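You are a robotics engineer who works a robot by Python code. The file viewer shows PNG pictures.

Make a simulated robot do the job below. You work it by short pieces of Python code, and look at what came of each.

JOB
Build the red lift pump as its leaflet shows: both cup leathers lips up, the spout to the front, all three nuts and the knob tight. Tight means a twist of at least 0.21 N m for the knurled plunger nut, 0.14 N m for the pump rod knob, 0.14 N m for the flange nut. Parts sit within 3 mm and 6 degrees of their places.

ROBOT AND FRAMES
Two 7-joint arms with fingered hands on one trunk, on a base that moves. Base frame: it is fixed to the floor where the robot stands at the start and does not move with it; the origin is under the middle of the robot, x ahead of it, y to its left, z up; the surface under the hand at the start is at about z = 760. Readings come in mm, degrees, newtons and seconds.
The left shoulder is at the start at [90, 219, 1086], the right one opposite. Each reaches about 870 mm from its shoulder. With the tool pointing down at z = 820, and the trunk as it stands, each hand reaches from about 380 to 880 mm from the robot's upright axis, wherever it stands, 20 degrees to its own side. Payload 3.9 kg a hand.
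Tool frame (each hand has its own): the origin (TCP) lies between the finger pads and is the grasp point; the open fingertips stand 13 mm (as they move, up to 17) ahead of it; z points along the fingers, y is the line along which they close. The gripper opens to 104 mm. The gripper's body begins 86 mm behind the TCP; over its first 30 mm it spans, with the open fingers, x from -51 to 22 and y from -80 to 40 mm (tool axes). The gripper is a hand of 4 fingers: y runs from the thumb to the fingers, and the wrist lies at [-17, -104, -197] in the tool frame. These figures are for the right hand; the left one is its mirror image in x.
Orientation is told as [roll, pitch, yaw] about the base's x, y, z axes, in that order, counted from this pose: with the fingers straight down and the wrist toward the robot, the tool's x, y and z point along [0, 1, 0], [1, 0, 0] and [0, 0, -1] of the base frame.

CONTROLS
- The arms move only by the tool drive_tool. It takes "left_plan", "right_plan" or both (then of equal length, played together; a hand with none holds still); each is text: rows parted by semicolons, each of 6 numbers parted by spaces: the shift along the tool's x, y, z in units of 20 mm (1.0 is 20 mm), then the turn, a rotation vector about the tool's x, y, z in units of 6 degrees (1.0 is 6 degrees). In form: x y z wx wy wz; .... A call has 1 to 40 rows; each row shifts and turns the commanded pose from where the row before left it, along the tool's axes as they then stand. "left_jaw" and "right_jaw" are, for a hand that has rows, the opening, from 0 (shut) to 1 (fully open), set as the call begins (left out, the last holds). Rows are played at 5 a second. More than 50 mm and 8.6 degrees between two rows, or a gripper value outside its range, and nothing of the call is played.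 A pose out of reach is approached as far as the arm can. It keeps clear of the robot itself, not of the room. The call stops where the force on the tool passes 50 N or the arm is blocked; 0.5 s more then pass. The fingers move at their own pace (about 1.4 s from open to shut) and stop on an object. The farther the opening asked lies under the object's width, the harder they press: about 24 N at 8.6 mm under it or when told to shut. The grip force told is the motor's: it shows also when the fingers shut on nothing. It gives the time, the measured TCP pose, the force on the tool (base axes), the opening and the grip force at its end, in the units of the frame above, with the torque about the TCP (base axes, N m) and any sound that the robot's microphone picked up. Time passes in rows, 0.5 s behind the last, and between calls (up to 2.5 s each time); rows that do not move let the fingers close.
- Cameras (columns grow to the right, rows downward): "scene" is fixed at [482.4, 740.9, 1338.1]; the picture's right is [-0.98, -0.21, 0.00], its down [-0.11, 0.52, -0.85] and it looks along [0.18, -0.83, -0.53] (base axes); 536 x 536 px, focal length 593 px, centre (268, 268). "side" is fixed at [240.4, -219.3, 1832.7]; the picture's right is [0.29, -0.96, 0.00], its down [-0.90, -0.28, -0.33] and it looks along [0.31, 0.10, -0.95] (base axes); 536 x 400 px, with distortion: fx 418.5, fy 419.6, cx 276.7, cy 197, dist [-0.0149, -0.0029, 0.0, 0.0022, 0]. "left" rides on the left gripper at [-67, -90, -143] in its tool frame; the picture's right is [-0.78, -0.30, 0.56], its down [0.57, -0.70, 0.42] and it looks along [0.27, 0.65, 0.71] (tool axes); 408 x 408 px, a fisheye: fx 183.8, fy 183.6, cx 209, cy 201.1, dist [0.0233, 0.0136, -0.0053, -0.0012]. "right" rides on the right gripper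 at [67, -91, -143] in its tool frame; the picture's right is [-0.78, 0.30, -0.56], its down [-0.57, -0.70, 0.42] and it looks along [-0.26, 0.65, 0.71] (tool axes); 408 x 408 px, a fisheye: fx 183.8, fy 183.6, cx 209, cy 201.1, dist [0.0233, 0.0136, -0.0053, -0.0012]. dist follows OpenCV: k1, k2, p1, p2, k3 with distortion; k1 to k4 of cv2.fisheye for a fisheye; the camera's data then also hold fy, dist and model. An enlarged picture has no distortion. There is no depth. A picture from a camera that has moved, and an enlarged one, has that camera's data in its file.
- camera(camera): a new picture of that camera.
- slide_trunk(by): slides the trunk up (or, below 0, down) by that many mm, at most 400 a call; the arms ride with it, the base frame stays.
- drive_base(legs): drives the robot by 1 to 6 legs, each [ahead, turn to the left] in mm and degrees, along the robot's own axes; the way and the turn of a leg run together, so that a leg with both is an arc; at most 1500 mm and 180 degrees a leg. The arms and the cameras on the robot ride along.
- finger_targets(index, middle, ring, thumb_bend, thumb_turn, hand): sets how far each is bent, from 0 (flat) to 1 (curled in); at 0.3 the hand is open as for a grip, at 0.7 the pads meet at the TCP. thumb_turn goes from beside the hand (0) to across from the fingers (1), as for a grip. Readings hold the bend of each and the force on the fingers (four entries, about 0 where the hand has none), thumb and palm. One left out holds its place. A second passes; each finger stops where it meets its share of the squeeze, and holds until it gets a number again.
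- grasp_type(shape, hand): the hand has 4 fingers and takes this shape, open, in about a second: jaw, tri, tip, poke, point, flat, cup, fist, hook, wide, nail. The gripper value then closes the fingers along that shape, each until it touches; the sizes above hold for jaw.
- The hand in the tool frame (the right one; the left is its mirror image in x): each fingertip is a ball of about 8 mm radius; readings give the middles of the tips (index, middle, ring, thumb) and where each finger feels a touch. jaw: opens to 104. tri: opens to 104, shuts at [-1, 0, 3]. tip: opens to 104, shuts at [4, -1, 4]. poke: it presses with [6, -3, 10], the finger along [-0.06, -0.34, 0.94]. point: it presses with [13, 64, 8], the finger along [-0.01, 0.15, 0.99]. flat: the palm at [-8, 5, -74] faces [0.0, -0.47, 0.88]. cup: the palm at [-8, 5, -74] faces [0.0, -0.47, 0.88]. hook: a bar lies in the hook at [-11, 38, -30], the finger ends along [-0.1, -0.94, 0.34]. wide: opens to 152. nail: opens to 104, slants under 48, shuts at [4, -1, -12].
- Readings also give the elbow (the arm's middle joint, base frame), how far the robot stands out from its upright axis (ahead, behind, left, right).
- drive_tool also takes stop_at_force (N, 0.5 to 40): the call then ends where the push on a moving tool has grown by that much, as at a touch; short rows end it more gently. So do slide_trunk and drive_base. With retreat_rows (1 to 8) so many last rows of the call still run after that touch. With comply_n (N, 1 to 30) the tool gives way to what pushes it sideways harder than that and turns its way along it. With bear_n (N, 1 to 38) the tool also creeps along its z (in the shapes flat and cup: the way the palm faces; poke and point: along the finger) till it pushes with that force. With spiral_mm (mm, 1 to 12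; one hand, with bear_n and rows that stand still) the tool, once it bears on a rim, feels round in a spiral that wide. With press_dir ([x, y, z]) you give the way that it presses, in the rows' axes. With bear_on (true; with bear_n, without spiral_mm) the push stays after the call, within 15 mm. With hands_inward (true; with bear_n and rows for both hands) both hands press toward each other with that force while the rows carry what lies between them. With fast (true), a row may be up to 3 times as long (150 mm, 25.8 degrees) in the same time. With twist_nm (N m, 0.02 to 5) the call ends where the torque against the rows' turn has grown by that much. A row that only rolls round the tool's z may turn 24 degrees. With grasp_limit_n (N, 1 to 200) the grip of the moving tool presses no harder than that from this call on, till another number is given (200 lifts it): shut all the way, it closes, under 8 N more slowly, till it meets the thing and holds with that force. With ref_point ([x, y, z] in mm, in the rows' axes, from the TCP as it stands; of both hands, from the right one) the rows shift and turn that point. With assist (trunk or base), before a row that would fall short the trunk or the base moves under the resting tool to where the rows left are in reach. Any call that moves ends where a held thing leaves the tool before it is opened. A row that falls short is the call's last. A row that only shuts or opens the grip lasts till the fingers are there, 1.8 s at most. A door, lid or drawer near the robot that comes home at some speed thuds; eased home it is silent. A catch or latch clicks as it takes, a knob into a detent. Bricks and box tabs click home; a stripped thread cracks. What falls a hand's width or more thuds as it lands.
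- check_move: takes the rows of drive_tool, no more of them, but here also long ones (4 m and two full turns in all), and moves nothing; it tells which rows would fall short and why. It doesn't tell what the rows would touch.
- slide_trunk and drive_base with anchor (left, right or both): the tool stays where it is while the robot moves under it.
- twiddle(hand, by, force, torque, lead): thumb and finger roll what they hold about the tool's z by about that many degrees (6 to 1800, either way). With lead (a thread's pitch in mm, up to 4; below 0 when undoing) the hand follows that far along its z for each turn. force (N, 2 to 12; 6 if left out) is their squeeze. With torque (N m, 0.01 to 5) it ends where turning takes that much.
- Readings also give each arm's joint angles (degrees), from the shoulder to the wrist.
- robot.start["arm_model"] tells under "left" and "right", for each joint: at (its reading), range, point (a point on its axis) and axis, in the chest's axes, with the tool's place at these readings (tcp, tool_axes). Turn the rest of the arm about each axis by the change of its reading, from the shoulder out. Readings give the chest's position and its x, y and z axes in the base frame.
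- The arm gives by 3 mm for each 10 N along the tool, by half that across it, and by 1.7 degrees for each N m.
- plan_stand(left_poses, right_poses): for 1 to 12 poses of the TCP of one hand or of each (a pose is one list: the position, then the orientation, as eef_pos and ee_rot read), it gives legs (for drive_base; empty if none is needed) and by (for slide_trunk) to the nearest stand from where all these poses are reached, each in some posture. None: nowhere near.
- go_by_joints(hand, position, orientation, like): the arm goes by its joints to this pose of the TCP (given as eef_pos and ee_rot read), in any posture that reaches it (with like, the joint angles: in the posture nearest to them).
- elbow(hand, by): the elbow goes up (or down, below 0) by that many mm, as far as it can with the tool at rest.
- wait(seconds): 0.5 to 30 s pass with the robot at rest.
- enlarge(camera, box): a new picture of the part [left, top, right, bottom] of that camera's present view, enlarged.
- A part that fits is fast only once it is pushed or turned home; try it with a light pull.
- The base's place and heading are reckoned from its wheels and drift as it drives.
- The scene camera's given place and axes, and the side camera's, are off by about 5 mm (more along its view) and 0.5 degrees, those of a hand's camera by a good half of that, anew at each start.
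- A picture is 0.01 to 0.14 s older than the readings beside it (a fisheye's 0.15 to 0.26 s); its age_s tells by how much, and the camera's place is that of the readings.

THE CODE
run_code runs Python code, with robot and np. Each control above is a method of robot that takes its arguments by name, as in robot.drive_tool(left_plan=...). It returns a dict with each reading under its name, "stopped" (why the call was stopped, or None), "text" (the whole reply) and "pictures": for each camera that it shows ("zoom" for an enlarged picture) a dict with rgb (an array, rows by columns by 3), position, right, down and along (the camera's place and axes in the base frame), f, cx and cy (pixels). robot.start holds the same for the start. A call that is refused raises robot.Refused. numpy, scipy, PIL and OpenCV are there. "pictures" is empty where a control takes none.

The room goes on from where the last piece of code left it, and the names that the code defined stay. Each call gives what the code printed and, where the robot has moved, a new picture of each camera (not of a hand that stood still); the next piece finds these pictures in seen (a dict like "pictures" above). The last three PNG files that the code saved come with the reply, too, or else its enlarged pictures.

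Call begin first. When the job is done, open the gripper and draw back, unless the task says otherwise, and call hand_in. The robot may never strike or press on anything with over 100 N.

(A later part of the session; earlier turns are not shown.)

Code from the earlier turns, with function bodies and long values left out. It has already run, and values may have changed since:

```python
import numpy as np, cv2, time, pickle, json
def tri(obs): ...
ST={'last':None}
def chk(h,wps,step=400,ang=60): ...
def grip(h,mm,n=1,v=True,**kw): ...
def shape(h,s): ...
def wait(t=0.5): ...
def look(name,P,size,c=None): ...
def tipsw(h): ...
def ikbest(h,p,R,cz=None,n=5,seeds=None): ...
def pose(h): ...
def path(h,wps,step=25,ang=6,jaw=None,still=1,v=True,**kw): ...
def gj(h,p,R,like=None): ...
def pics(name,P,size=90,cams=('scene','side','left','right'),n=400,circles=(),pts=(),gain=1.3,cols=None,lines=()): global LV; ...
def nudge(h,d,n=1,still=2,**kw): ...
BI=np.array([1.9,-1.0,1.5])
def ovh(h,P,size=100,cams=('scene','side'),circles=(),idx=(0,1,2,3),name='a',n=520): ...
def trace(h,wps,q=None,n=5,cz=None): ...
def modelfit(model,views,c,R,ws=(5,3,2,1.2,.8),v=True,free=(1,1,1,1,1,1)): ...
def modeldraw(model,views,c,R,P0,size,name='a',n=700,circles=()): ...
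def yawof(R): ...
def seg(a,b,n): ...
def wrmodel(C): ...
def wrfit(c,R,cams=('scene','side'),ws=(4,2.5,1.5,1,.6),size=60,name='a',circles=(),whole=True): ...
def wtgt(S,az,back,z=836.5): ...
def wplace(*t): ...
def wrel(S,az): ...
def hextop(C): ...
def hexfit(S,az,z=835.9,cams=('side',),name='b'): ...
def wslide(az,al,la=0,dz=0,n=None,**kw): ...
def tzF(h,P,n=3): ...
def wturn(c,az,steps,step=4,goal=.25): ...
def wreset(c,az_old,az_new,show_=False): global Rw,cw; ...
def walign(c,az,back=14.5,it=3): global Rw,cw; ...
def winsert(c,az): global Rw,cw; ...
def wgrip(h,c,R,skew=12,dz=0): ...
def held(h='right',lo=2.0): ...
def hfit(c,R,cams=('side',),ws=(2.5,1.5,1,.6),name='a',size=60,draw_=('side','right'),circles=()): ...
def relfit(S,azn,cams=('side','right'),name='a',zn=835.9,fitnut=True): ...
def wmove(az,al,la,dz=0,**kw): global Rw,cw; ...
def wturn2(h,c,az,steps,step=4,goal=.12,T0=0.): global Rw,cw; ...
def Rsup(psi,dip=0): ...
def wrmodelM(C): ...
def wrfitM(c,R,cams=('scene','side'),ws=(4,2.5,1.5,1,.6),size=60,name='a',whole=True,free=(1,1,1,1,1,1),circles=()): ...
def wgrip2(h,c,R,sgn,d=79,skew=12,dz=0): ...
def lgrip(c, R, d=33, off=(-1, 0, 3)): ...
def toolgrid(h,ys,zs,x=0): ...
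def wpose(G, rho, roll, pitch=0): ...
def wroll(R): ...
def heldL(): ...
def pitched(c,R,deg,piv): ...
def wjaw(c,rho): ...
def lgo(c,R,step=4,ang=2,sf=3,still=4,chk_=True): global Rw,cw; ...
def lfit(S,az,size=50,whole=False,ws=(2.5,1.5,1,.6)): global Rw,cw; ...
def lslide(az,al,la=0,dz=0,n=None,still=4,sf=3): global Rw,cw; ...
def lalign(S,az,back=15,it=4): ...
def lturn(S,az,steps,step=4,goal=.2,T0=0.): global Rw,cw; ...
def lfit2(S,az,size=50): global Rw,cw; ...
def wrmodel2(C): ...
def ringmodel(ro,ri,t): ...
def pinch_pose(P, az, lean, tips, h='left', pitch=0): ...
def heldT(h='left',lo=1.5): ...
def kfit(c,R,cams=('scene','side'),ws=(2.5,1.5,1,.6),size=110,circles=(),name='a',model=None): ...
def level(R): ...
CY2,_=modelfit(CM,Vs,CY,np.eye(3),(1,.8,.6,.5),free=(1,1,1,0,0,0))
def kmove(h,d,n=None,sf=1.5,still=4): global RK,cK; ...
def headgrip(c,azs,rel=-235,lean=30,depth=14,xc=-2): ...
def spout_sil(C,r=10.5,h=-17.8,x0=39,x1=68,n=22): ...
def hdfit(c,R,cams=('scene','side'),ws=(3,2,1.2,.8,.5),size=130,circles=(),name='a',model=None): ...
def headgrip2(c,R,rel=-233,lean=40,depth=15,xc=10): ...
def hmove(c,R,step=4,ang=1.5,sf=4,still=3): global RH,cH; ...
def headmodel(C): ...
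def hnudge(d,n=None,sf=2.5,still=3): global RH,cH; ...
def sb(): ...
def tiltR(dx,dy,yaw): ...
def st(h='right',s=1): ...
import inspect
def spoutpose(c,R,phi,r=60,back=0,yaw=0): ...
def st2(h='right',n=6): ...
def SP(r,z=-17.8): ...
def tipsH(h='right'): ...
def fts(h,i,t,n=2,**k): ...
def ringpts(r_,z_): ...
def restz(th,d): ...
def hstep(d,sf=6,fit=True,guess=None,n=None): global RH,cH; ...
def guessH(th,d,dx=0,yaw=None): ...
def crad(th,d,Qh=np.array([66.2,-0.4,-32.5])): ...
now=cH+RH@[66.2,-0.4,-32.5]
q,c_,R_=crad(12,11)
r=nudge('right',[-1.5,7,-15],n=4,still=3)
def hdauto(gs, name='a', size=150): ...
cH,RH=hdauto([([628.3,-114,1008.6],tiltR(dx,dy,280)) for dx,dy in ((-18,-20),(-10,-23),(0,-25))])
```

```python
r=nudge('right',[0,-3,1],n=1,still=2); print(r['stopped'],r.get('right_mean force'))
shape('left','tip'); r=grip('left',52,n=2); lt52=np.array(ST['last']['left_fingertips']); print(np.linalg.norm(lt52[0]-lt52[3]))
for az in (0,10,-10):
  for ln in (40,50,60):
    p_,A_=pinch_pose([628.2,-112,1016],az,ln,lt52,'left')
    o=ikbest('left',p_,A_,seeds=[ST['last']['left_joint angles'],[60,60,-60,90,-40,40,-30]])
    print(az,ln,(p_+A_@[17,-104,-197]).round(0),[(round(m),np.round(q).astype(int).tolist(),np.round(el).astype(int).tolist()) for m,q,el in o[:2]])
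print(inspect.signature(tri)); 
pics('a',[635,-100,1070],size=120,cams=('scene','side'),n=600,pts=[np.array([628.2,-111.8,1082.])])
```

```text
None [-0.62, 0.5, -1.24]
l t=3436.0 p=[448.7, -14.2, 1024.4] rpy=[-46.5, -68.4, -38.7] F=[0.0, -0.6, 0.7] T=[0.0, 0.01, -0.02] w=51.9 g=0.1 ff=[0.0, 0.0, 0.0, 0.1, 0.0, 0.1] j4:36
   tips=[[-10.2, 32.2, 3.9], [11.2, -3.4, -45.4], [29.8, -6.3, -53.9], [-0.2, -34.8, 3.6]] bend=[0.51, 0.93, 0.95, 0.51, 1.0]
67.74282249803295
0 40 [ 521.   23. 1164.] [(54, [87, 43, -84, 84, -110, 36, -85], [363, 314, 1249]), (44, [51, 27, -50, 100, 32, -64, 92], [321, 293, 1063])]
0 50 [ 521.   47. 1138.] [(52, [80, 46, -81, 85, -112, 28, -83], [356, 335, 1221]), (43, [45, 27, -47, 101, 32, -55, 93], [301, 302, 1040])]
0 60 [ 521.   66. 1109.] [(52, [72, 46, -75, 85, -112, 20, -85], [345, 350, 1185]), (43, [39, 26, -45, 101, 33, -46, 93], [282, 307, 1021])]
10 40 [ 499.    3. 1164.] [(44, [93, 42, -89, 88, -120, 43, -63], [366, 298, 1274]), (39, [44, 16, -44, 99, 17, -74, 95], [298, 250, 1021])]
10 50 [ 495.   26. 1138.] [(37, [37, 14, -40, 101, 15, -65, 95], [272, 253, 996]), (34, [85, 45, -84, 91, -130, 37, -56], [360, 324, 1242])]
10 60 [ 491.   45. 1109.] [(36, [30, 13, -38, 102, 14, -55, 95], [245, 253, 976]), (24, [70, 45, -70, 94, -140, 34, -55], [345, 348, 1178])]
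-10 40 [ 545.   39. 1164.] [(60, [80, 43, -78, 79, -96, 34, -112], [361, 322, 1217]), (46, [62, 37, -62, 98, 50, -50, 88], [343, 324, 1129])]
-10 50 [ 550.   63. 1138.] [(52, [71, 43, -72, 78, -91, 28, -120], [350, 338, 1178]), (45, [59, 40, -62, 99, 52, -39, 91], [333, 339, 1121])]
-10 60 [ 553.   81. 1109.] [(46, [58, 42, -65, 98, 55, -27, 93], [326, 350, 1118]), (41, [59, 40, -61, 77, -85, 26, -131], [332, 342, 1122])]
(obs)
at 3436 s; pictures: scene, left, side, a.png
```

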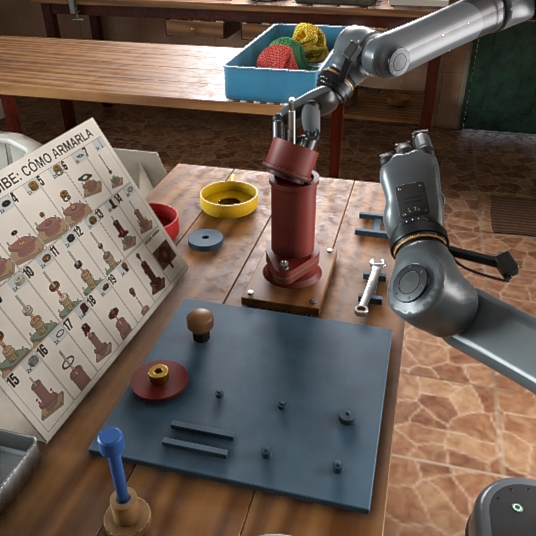

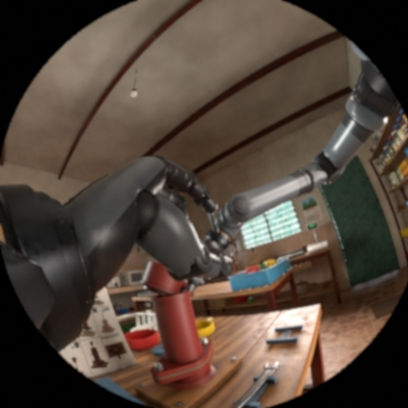

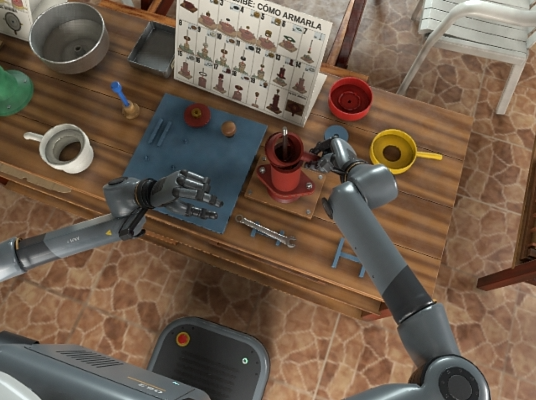

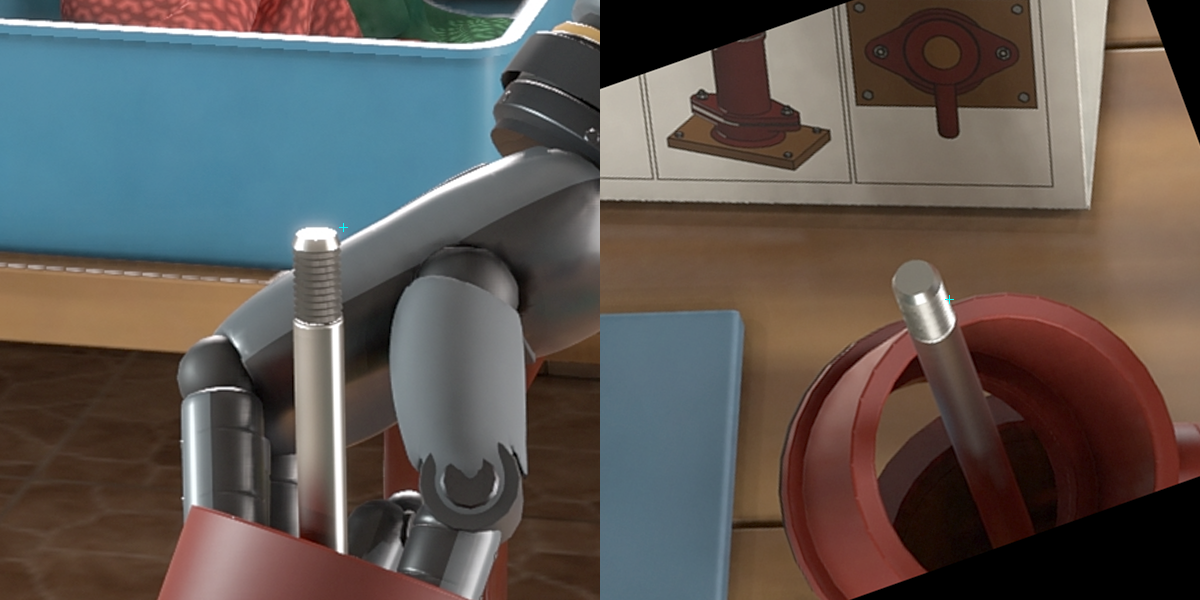

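```python
pL,AL=pinch_pose([628.2,-112.5,1016],0,42,lt52,'left')
p,A=pose('left'); w_=[(p+[20,130,60],A)]; t_=chk('left',w_); assert 'every row' in t_,t_
r=path('left',w_,step=30,still=0)
p1=pL+[-30,200,120]
o=ikbest('left',p1,AL,seeds=[[87,60,-84,84,-110,36,-85]]); print(o)
r=gj('left',p1,AL,like=[float(x) for x in o[0][1]])
w_=[(pL+[0,75,45],AL),(pL+[0,0,40],AL)]
print(chk('left',w_+[(pL,AL)])); trace('left',w_+[(pL,AL)])
cH,RH=hdauto([(cH,RH),(cH,tiltR(-5,-25,280))]); print(tipsH())
```

```text
l t=3437.5 p=[467.2, 114.6, 1083.5] rpy=[-46.5, -68.3, -38.8] F=[0.2, -0.6, -0.4] T=[-0.01, 0.01, 0.0] w=51.9 g=0.0 ff=[0.1, 0.1, 0.1, 0.1, 0.0, 0.0] j4:34
[(42.11856066479919, array([  78.56,   81.6 ,  -71.22,  101.88,  -78.99,   39.51, -119.76]), array([ 239.91,  460.54, 1279.54]))]
l t=3441.6 p=[597.1, 95.2, 1133.0] rpy=[-41.7, 5.3, 6.4] F=[0.1, 0.1, -0.8] T=[0.01, 0.0, 0.01] w=52.2 g=0.1 ff=[0.1, 0.0, 0.0, 0.0, 0.1, 0.1] j4:42
   q [75.0, 81.0, -66.8, 101.8, -80.6, 40.9, -119.7] elbow [240.5, 461.1, 1270.2]
every row is in reach
left fingertips at the last pose, as now bent (base frame): [[660.0, -111.0, 1015.0], [622.0, -67.0, 1040.0], [615.0, -48.0, 1035.0], [592.0, -111.0, 1015.0]]
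[ 627.  -30. 1059.] [array([  83.,   58.,  -78.,   92., -100.,   36.,  -98.]), np.float64(0.0), np.float64(52.0), array([ 328.,  381., 1254.])]
[ 627. -105. 1054.] [array([  90.,   46.,  -84.,   85., -105.,   37.,  -87.]), np.float64(0.0), np.float64(59.0), array([ 359.,  321., 1267.])]
[ 627. -105. 1014.] [array([  88.,   44.,  -86.,   84., -110.,   34.,  -84.]), np.float64(0.0), np.float64(54.0), array([ 362.,  317., 1251.])]
fit c [ 626.13 -114.84 1008.91] tilt(dx,dy deg) [-14.95 -22.24] yaw -82.65 n 544 med 0.1 sb-CY [11.7 17.5  5. ]
[[66.1, 2.1, -38.5], [68.6, -14.4, -32.2]]
at 3442 s; pictures: scene, left, side, a.png
```

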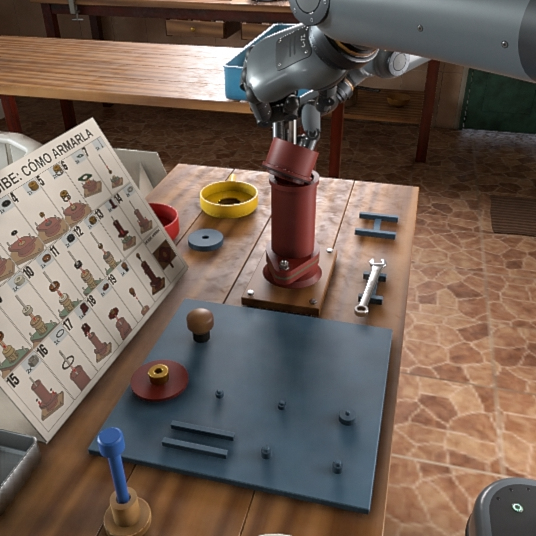

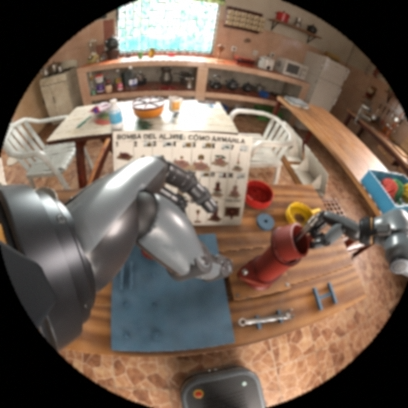

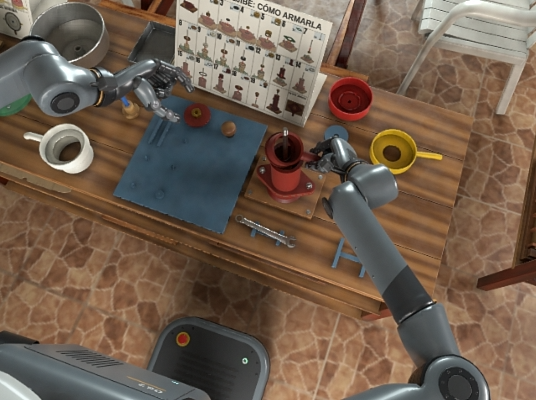

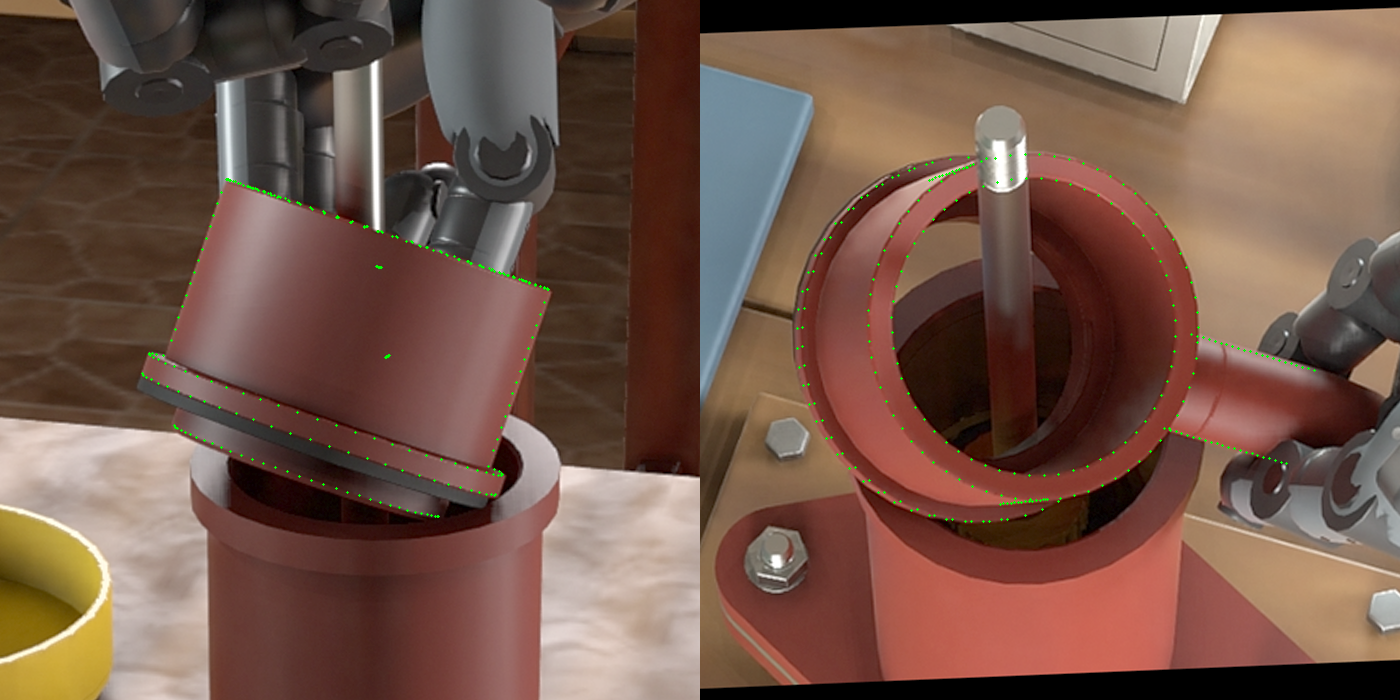

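```python
r=grip('left',48,n=1); lt48=np.array(ST['last']['left_fingertips'])
pL,AL=pinch_pose([627.3,-113,1016],0,42,lt48,'left')
w_=[(pL+[0,75,45],AL),(pL+[0,25,40],AL)]; t_=chk('left',w_); assert 'every row' in t_
r=path('left',w_,step=25,still=0)
r=path('left',[(pL+[0,0,30],AL),(pL+[0,0,16],AL)],step=6,still=3,stop_at_force=2.5)
print(tipsw('left')+BI); print(tipsH('left'))
ovh('left',[628,-112,1010],size=130,cams=('scene','side','left','right'),idx=(0,3),n=480,circles=[(cH,33.5,RH[:,2])],name='b')
```

```text
l t=3442.6 p=[596.9, 95.1, 1133.1] rpy=[-41.8, 5.3, 6.3] F=[-0.2, -0.1, 0.5] T=[0.0, -0.03, -0.01] w=46.5 g=0.0 ff=[0.0, 0.1, 0.1, 0.0, 0.0, 0.0] j4:42
   tips=[[-9.3, 29.9, 5.1], [10.4, -4.0, -45.6], [29.8, -6.3, -53.9], [0.1, -31.8, 2.9]] bend=[0.52, 0.93, 0.95, 0.51, 1.0]
l t=3444.9 p=[625.5, -80.2, 1053.7] rpy=[-41.7, 4.3, 7.9] F=[0.2, 0.1, 0.4] T=[0.01, 0.01, -0.01] w=48.0 g=0.1 ff=[0.0, 0.0, 0.1, 0.0, 0.0, 0.1] j5:52
l t=3447.6 p=[626.4, -106.5, 1030.9] rpy=[-41.7, 4.3, 8.0] F=[0.2, 0.4, 0.1] T=[0.0, -0.01, 0.01] w=48.0 g=0.0 ff=[0.0, 0.0, 0.0, 0.0, 0.0, 0.0] j5:49
[[ 661.18 -113.04 1033.11]
 [ 620.6   -69.64 1059.43]
 [ 615.08  -50.21 1052.91]
 [ 596.46 -113.33 1032.23]]
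[[-6.4, 40.5, 11.5], [-13.5, -21.7, 27.8]]
at 3448 s; pictures: scene, left, side, b.png
```

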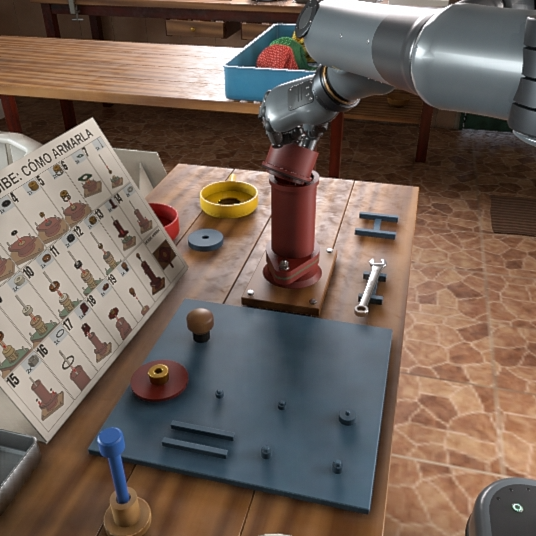

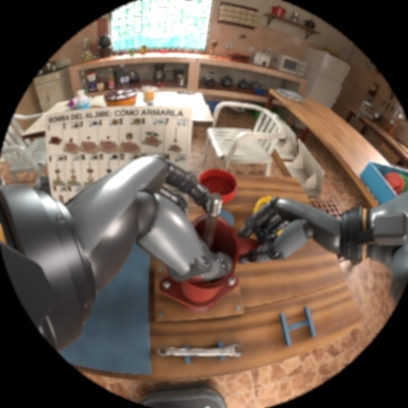

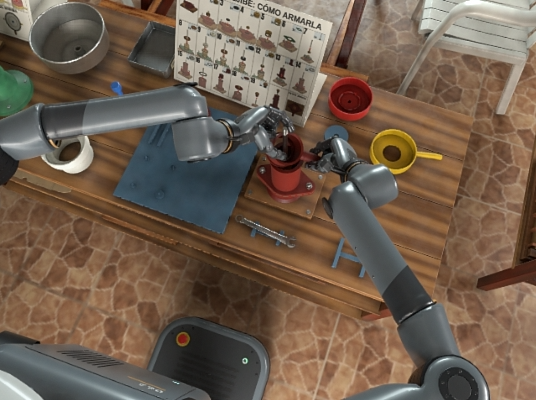

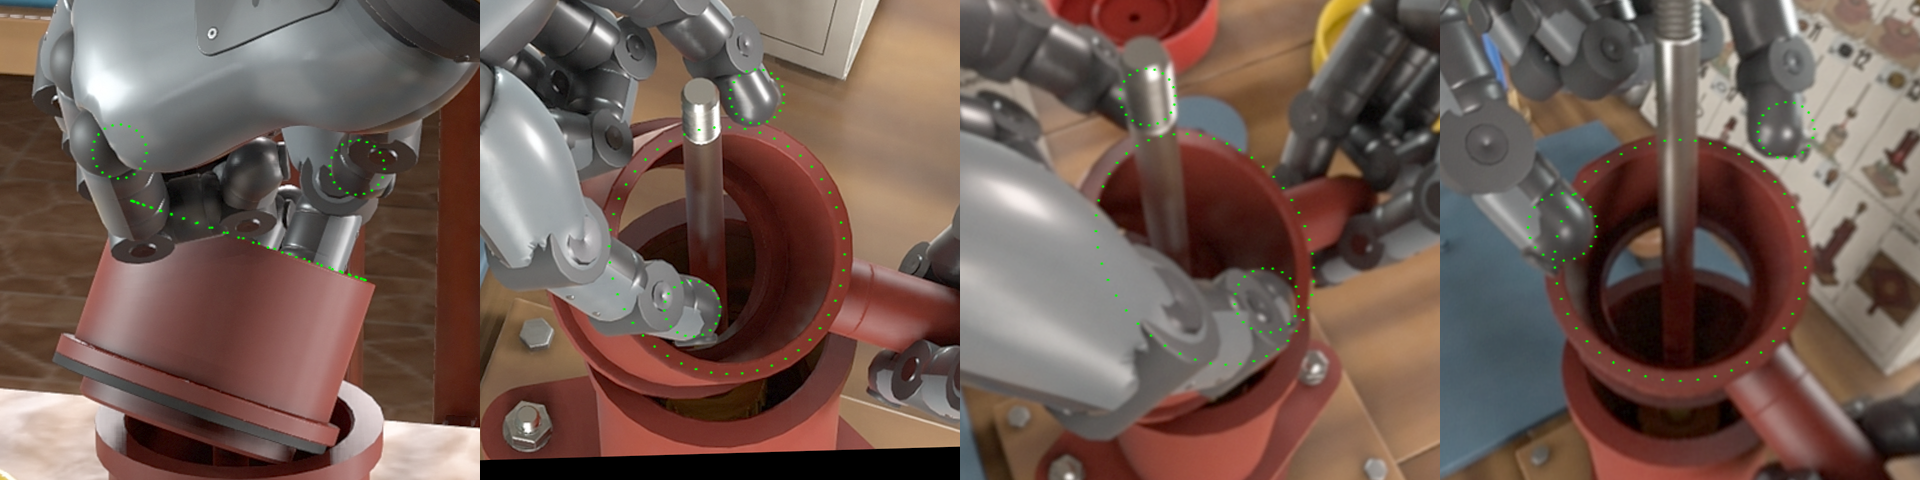

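```python
def rgo(P,n=None,still=0,sf=None):
    for k in range(3):
        d=np.array(P,float)-pose('right')[0]
        if np.linalg.norm(d)<1.0: break
        kw={} if sf is None else dict(stop_at_force=sf)
        r=nudge('right',d,n=n or max(1,int(np.linalg.norm(d)/3)),still=still,**kw)
        if not r['stopped'] or 'held thing' not in r['stopped']: break
    return ST['last']
r=rgo([637,-174,962])
r=nudge('left',[-1.5,0,-14],n=7,still=3,stop_at_force=5)
print(r['stopped'],'L',r.get('left_mean force'),r['left_contact_force'],r['left_finger forces'],r['left_eef_pos'],'R',r['right_contact_force'],r['right_finger forces'],r['right_eef_pos'])
print(tipsw('left')[[0,3]]+BI)
cH,RH=hdauto([([628.3,-112,1009],tiltR(dx,dy,280)) for dx,dy in ((-12,-13),(-4,-13))]); print(tipsH(),tipsH('left'))
```

```text
None L [-0.88, 0.02, 0.6] [-0.4, 0.8, 1.1] [0.0, 0.0, 0.0, 0.0, 0.0, 0.1] [623.7, -105.0, 1015.1] R [-0.5, -1.1, -2.4] [0.0, 0.0, 0.1, 0.0, 0.0, 0.0] [637.2, -175.4, 962.5]
[[ 655.77 -112.24 1018.74]
 [ 593.64 -113.4  1017.13]]
fit c [ 630.05 -114.25 1007.06] tilt(dx,dy deg) [ -1.   -12.99] yaw -80.04 n 474 med 0.1 sb-CY [ 2.8  9.6 -1.6]
[[63.3, 8.5, -31.0], [63.7, -10.3, -28.8]] [[-0.2, 26.3, 10.5], [-9.2, -35.2, 10.2]]
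at 3453 s; pictures: scene, right, left, side, a.png
```

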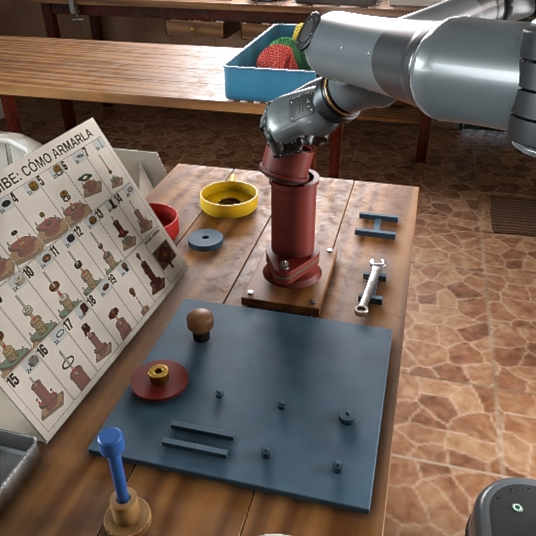

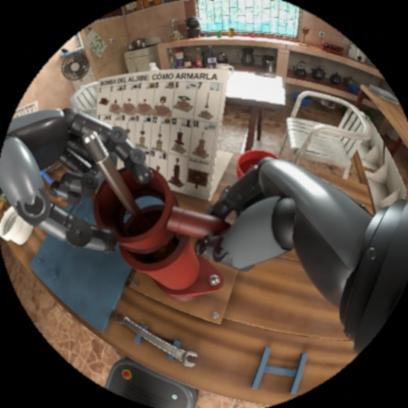

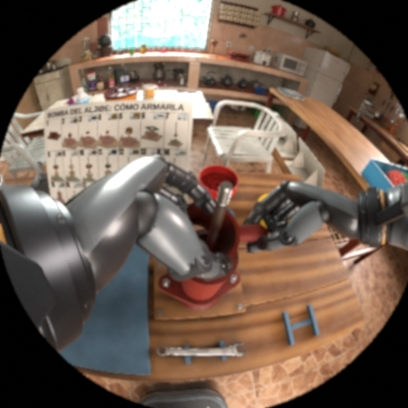

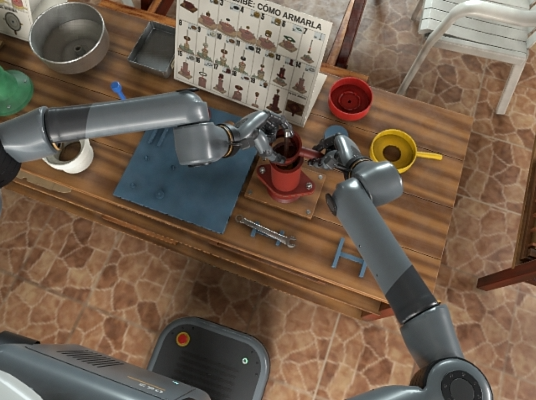

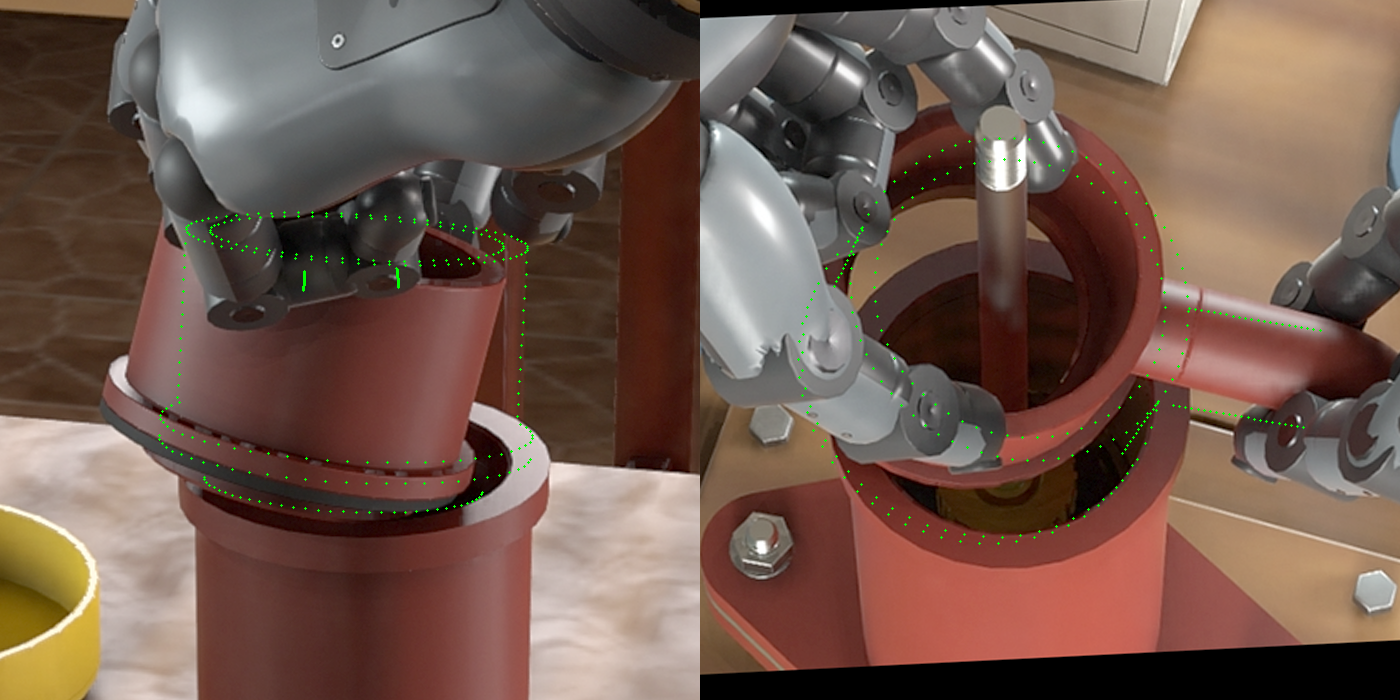

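```python
cH,RH=hdauto([([635,-109,1009.5],tiltR(dx,dy,275)) for dx,dy in ((-9,-11),(-11,-9))]); print(tipsH(),tipsH('left'))
```

```text
fit c [ 633.64 -107.18 1010.61] tilt(dx,dy deg) [-11.16 -11.27] yaw -86.59 n 520 med 0.09 sb-CY [15.7 15.1  2.6]
[[68.2, 5.0, -36.8], [70.7, -13.0, -31.4]] [[4.7, 23.2, 4.5], [2.5, -38.0, 15.3]]
at 3458 s; pictures: a.png
```

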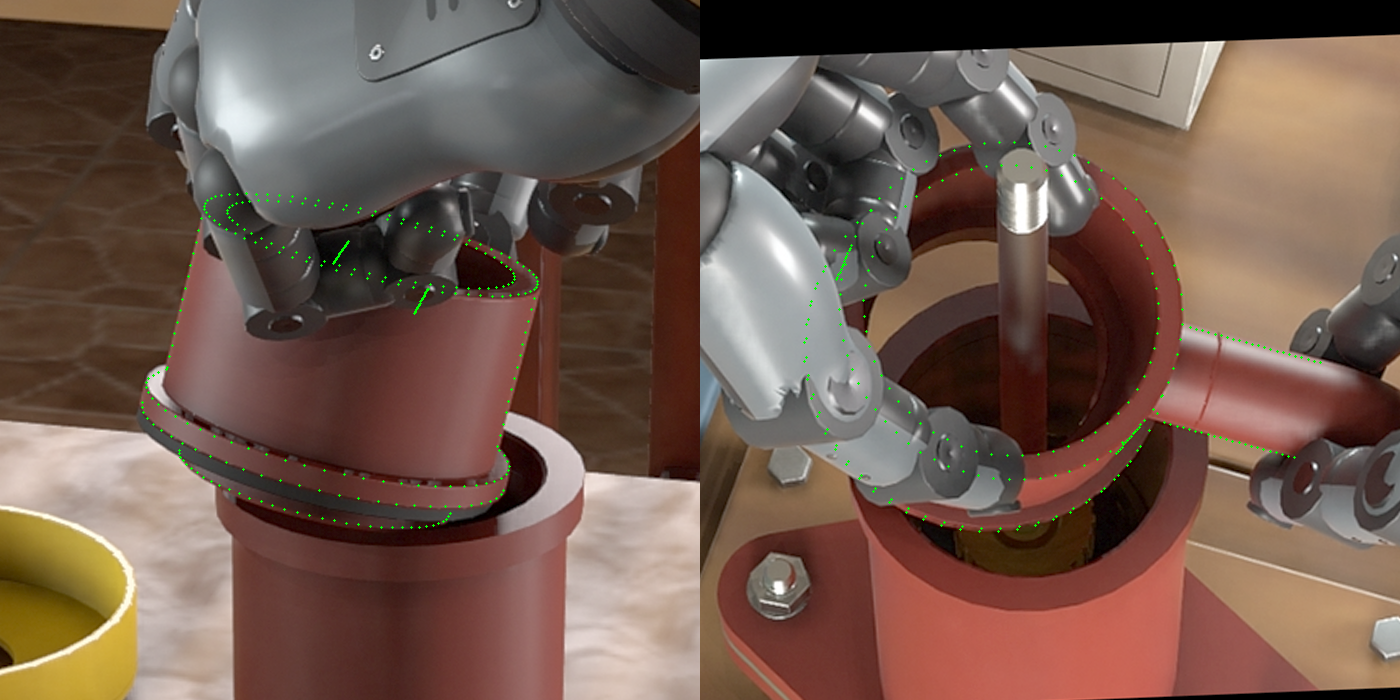

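```python
r=nudge('left',[0,6,22],n=3,still=0); r=nudge('left',[0,70,0],n=3,still=0,jaw=60/104)
r=wait(0.5); lt60=np.array(r['left_fingertips']); print(np.linalg.norm(lt60[0]-lt60[3]))
pF,AF=pinch_pose([628.2,-90.2,984],0,65,lt60,'left')
w_=[(pF+[0,70,20],AF),(pF+[0,42,0],AF)]; t_=chk('left',w_+[(pF,AF)]); print(t_); trace('left',w_+[(pF,AF)])
assert 'every row' in t_
r=path('left',w_,step=15,ang=5,still=2)
cH,RH=hdauto([(cH,RH),([630,-110,1009.5],tiltR(-16,-14,275))]); print(tipsH(),tipsH('left')); print(tipsw('left')+BI)
```

```text
75.67668068830714
every row is in reach
left fingertips at the last pose, as now bent (base frame): [[663.0, -89.0, 983.0], [620.0, -38.0, 990.0], [613.0, -23.0, 977.0], [587.0, -89.0, 983.0]]
[ 626.  -14. 1000.] [array([  49.,   54.,  -61.,   88.,  -85.,   15., -126.]), np.float64(0.0), np.float64(46.0), array([ 283.,  409., 1127.])]
[626. -42. 980.] [array([  55.,   51.,  -68.,   85.,  -89.,   10., -119.]), np.float64(0.0), np.float64(53.0), array([ 302.,  391., 1135.])]
[626. -84. 980.] [array([  60.,   46.,  -71.,   84., -109.,   12.,  -96.]), np.float64(0.0), np.float64(55.0), array([ 325.,  364., 1144.])]
l t=3467.1 p=[625.3, -42.3, 979.6] rpy=[-64.8, 6.5, 4.2] F=[-0.2, -0.3, -0.2] T=[0.01, -0.01, -0.04] w=58.0 g=0.1 ff=[0.0, 0.0, 0.1, 0.0, 0.0, 0.1] j7:53
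fit c [ 628.18 -112.19 1009.38] tilt(dx,dy deg) [-17.42 -14.57] yaw -83.66 n 540 med 0.09 sb-CY [16.  13.1  3.6]
[[65.7, 4.0, -34.9], [68.5, -14.0, -26.9]] [[-51.7, 29.3, -51.0], [-59.9, -42.3, -27.9]]
[[665.85 -48.38 984.01]
 [621.3    2.33 991.45]
 [616.3   17.78 977.78]
 [590.18 -48.39 984.06]]
at 3469 s; pictures: scene, left, side, a.png
```

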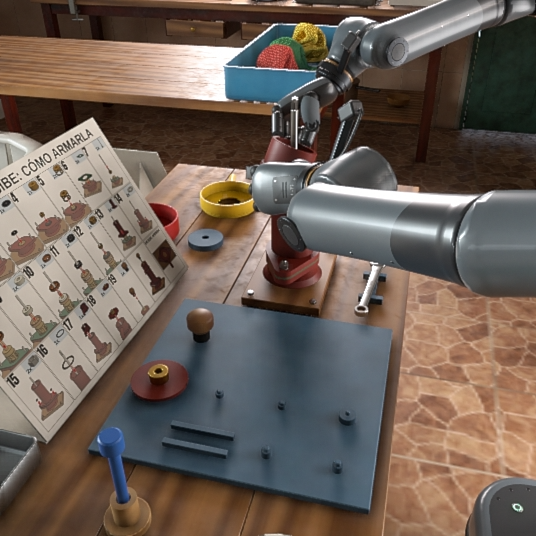

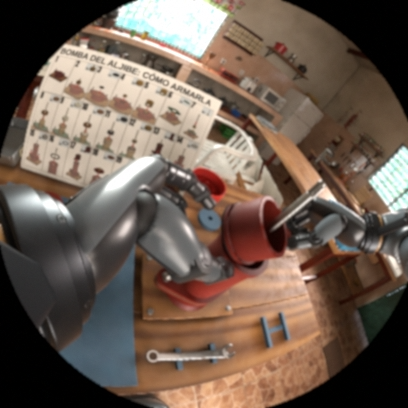

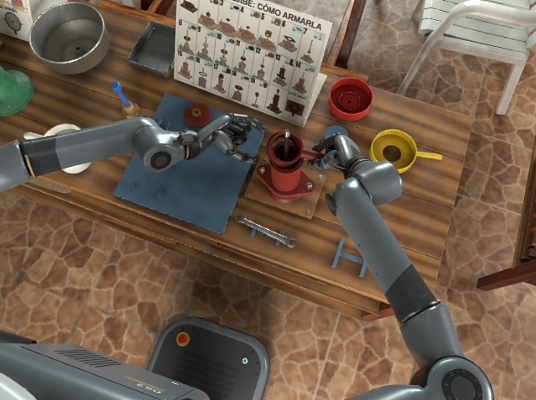

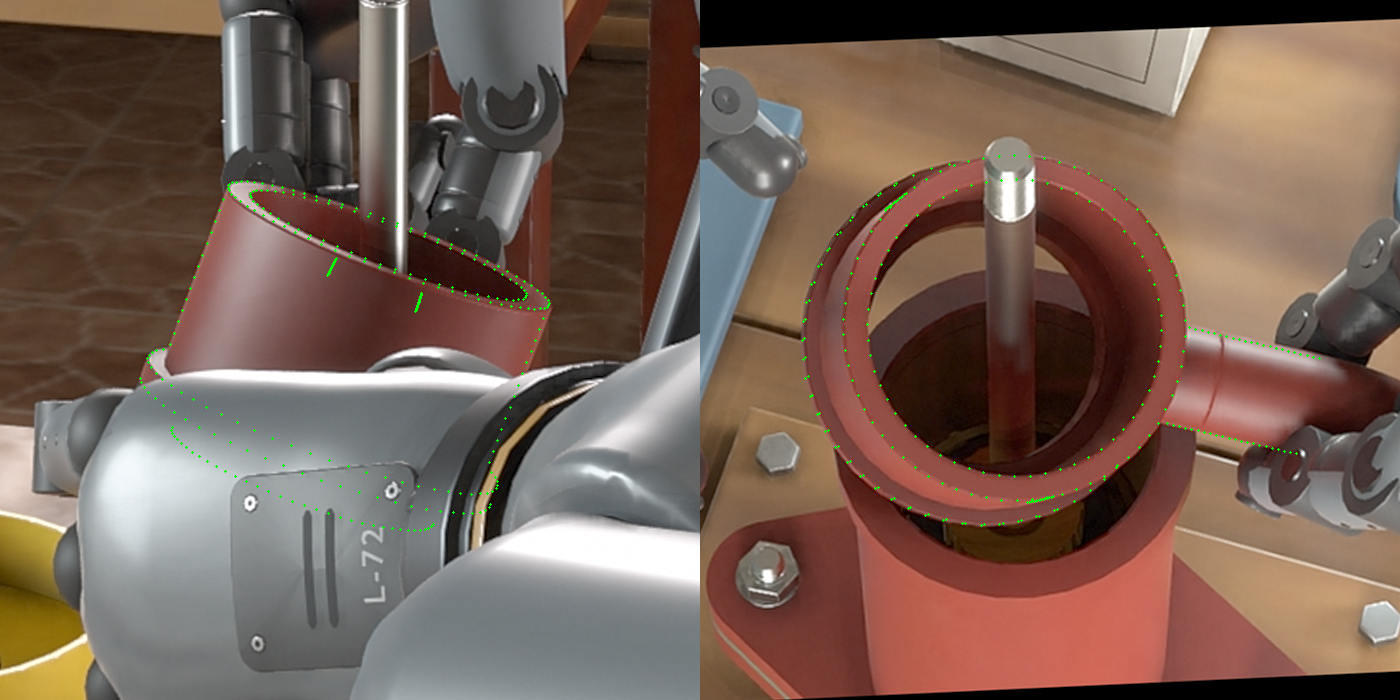

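```python
def lidx(): return tipsw('left')[0]+BI
def lto(P,sf=6,still=2,n=None):
    d=np.array(P,float)-lidx(); r=nudge('left',d,n=n or max(1,int(np.linalg.norm(d)/3)),still=still,stop_at_force=sf)
    print('L',r['stopped'],r.get('left_mean force'),r['left_contact_force'],r['left_finger forces'],'idx',lidx().round(1),'| R',r['right_contact_force'],r['right_finger forces']); return r
r=lto([669,-62,1000],n=3,still=0)
r=lto([669,-77.5,997],sf=3)
print(tipsH('left'))
r=lto([668,-82,988])
cH,RH=hdauto([(cH,RH),([628,-112,1009.3],tiltR(-10,-11,277))]); print(tipsH(),tipsH('left'))
```

```text
L None None [-0.1, 0.1, 0.5] [0.1, 0.0, 0.0, 0.1, 0.1, 0.0] idx [668.5 -62.2 999.8] | R [0.6, 0.0, -4.6] [0.0, 0.0, 0.0, 0.0, 0.0, 0.1]
L None [-0.03, -0.18, -0.34] [-0.8, 0.0, 0.4] [0.1, 0.1, 0.0, 0.0, 0.0, 0.0] idx [669.1 -77.6 996.8] | R [0.5, -0.8, -4.1] [0.0, 0.1, 0.0, 0.0, 0.0, 0.0]
[[-26.1, 35.7, -32.8], [-34.3, -35.9, -9.7]]
L None [0.54, 2.33, 2.1] [0.7, 3.9, 2.9] [0.0, 0.1, 0.0, 0.1, 0.0, 0.1] idx [668.7 -81.2 987.7] | R [-0.9, -3.2, -4.0] [0.1, 0.1, 0.1, 0.1, 0.0, 0.0]
fit c [ 627.75 -112.65 1009.72] tilt(dx,dy deg) [-11.98 -13.54] yaw -83.17 n 448 med 0.08 sb-CY [10.6 11.7  2.4]
[[65.0, 7.1, -35.8], [66.9, -12.9, -29.4]] [[-21.0, 36.8, -36.9], [-29.8, -37.5, -20.3]]
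at 3479 s; pictures: scene, left, side, a.png
```

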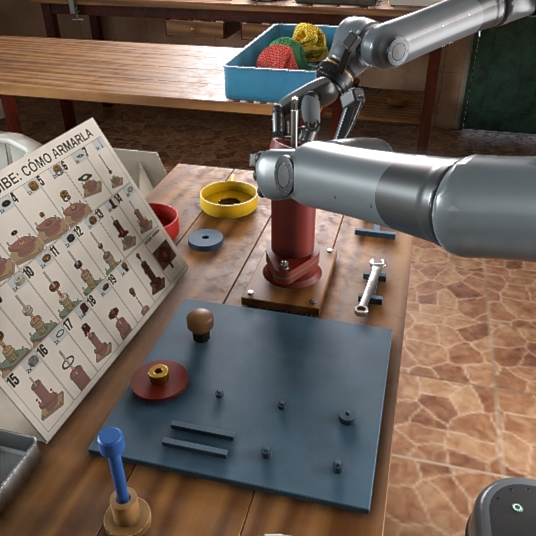

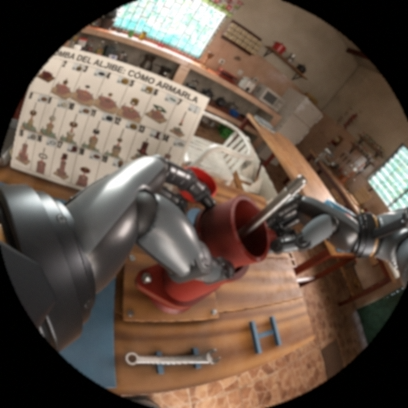

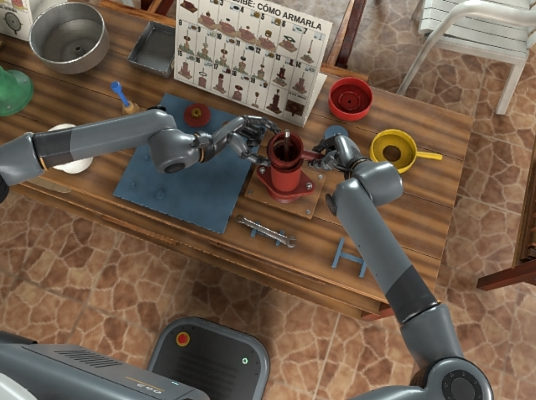

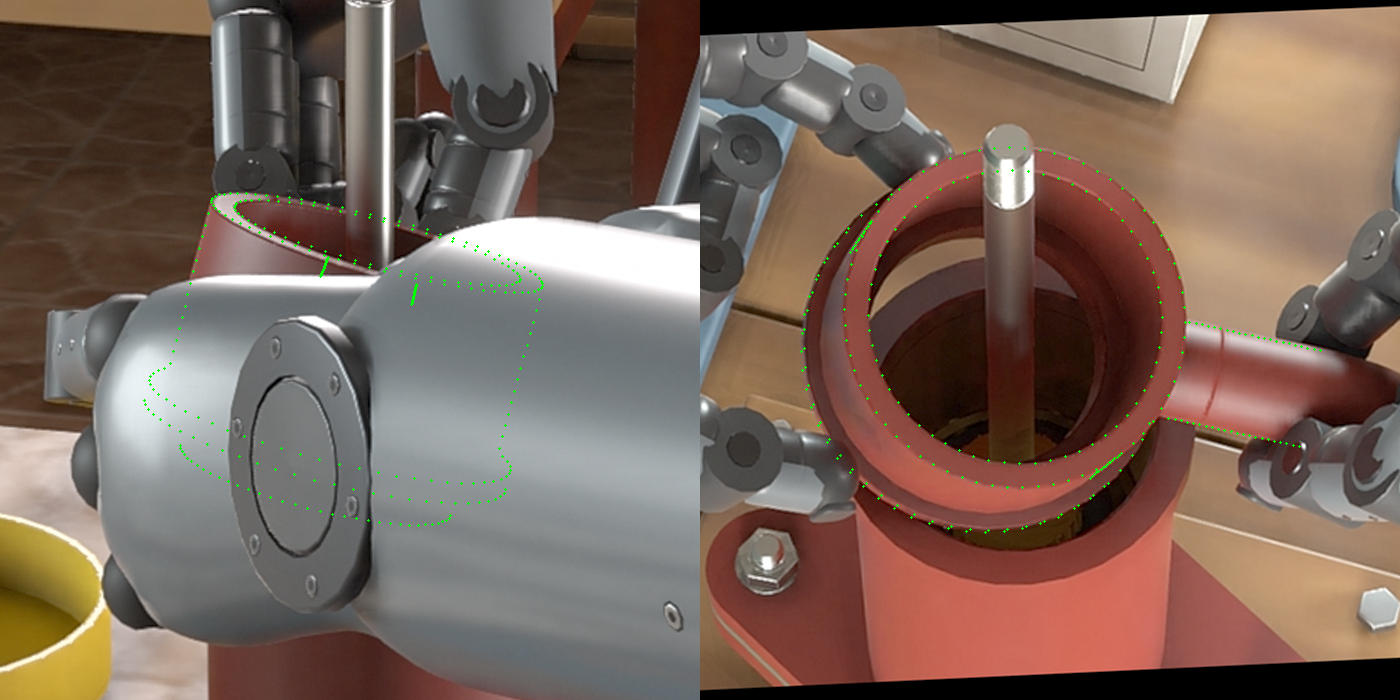

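```python
r=rgo(pose('right')[0]+[0,-4,3.5])
r=lto([665.5,-86,982.5])
cH,RH=hdauto([(cH,RH),([628,-112,1009.5],tiltR(-6,-9,277))]); print(tipsH(),tipsH('left'))
```

```text
L None [1.22, 6.11, 3.1] [1.9, 3.6, 1.3] [0.1, 0.0, 0.1, 0.0, 0.0, 0.1] idx [666.1 -82.1 984.7] | R [-1.9, -3.7, -2.4] [0.3, 0.3, 0.0, 0.1, 1.3, 0.0]
fit c [ 627.91 -112.88 1009.96] tilt(dx,dy deg) [-8.7  -8.61] yaw -86.75 n 454 med 0.09 sb-CY [7.7 6.9 1.1]
[[63.8, 12.1, -36.4], [67.7, -7.3, -32.4]] [[-24.6, 34.7, -35.1], [-28.1, -42.1, -22.6]]
at 3486 s; pictures: scene, right, left, side, a.png
```

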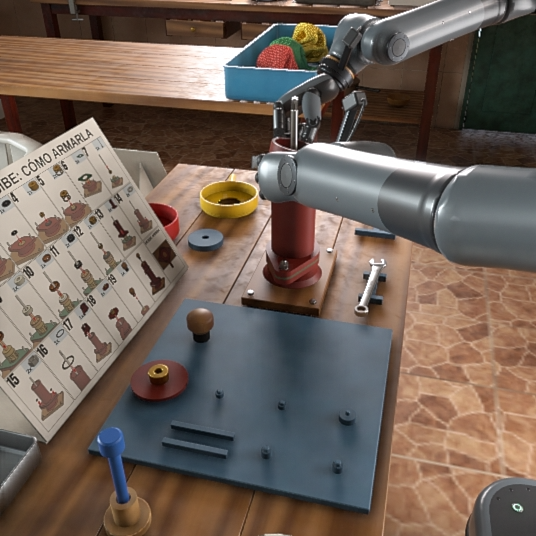

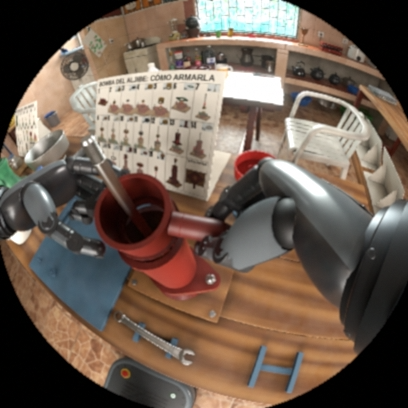

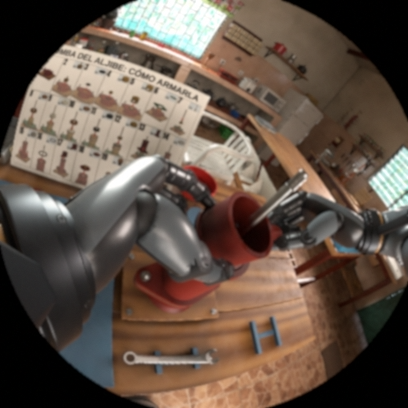

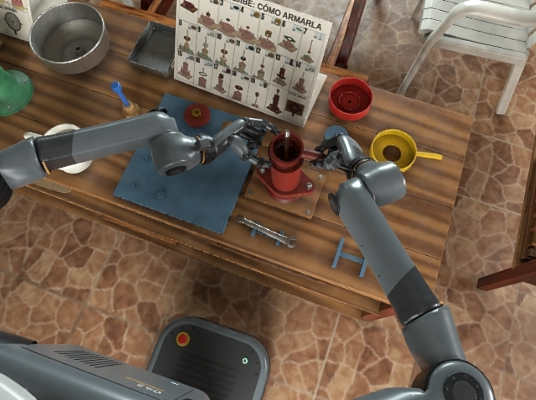

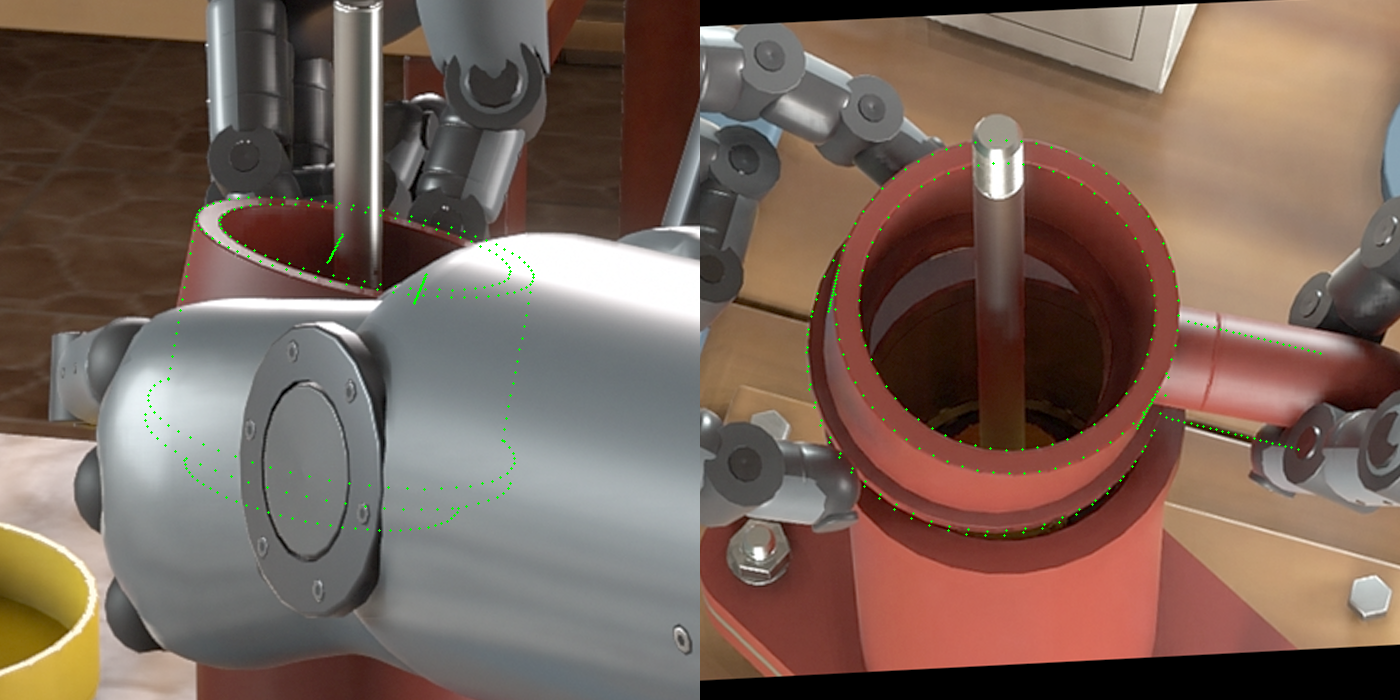

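```python
r=rgo(pose('right')[0]+[0,-5,2])
r=lto(lidx()+[-4,-1.5,-4])
cH,RH=hdauto([(cH,tiltR(-7,-6,280)),([628,-112,1009.5],tiltR(-4,-4,280)),([628.2,-112,1005],tiltR(0,0,280))]); print(tipsH(),tipsH('left'))
```

```text
L None [1.46, 7.46, 2.24] [1.5, 12.0, 3.4] [0.0, 0.0, 0.0, 0.0, 0.1, 0.0] idx [663.8 -83.2 981.3] | R [-3.3, -5.7, -1.0] [0.0, 0.0, 0.0, 0.1, 0.0, 0.0]
fit c [ 628.04 -112.29 1009.32] tilt(dx,dy deg) [-6.48 -4.28] yaw -82.82 n 477 med 0.08 sb-CY [ 5.8  3.5 -0.3]
[[67.3, 7.5, -36.8], [69.3, -10.7, -35.7]] [[-22.6, 35.3, -34.0], [-31.1, -42.5, -24.8]]
at 3493 s; pictures: scene, right, left, side, a.png
```

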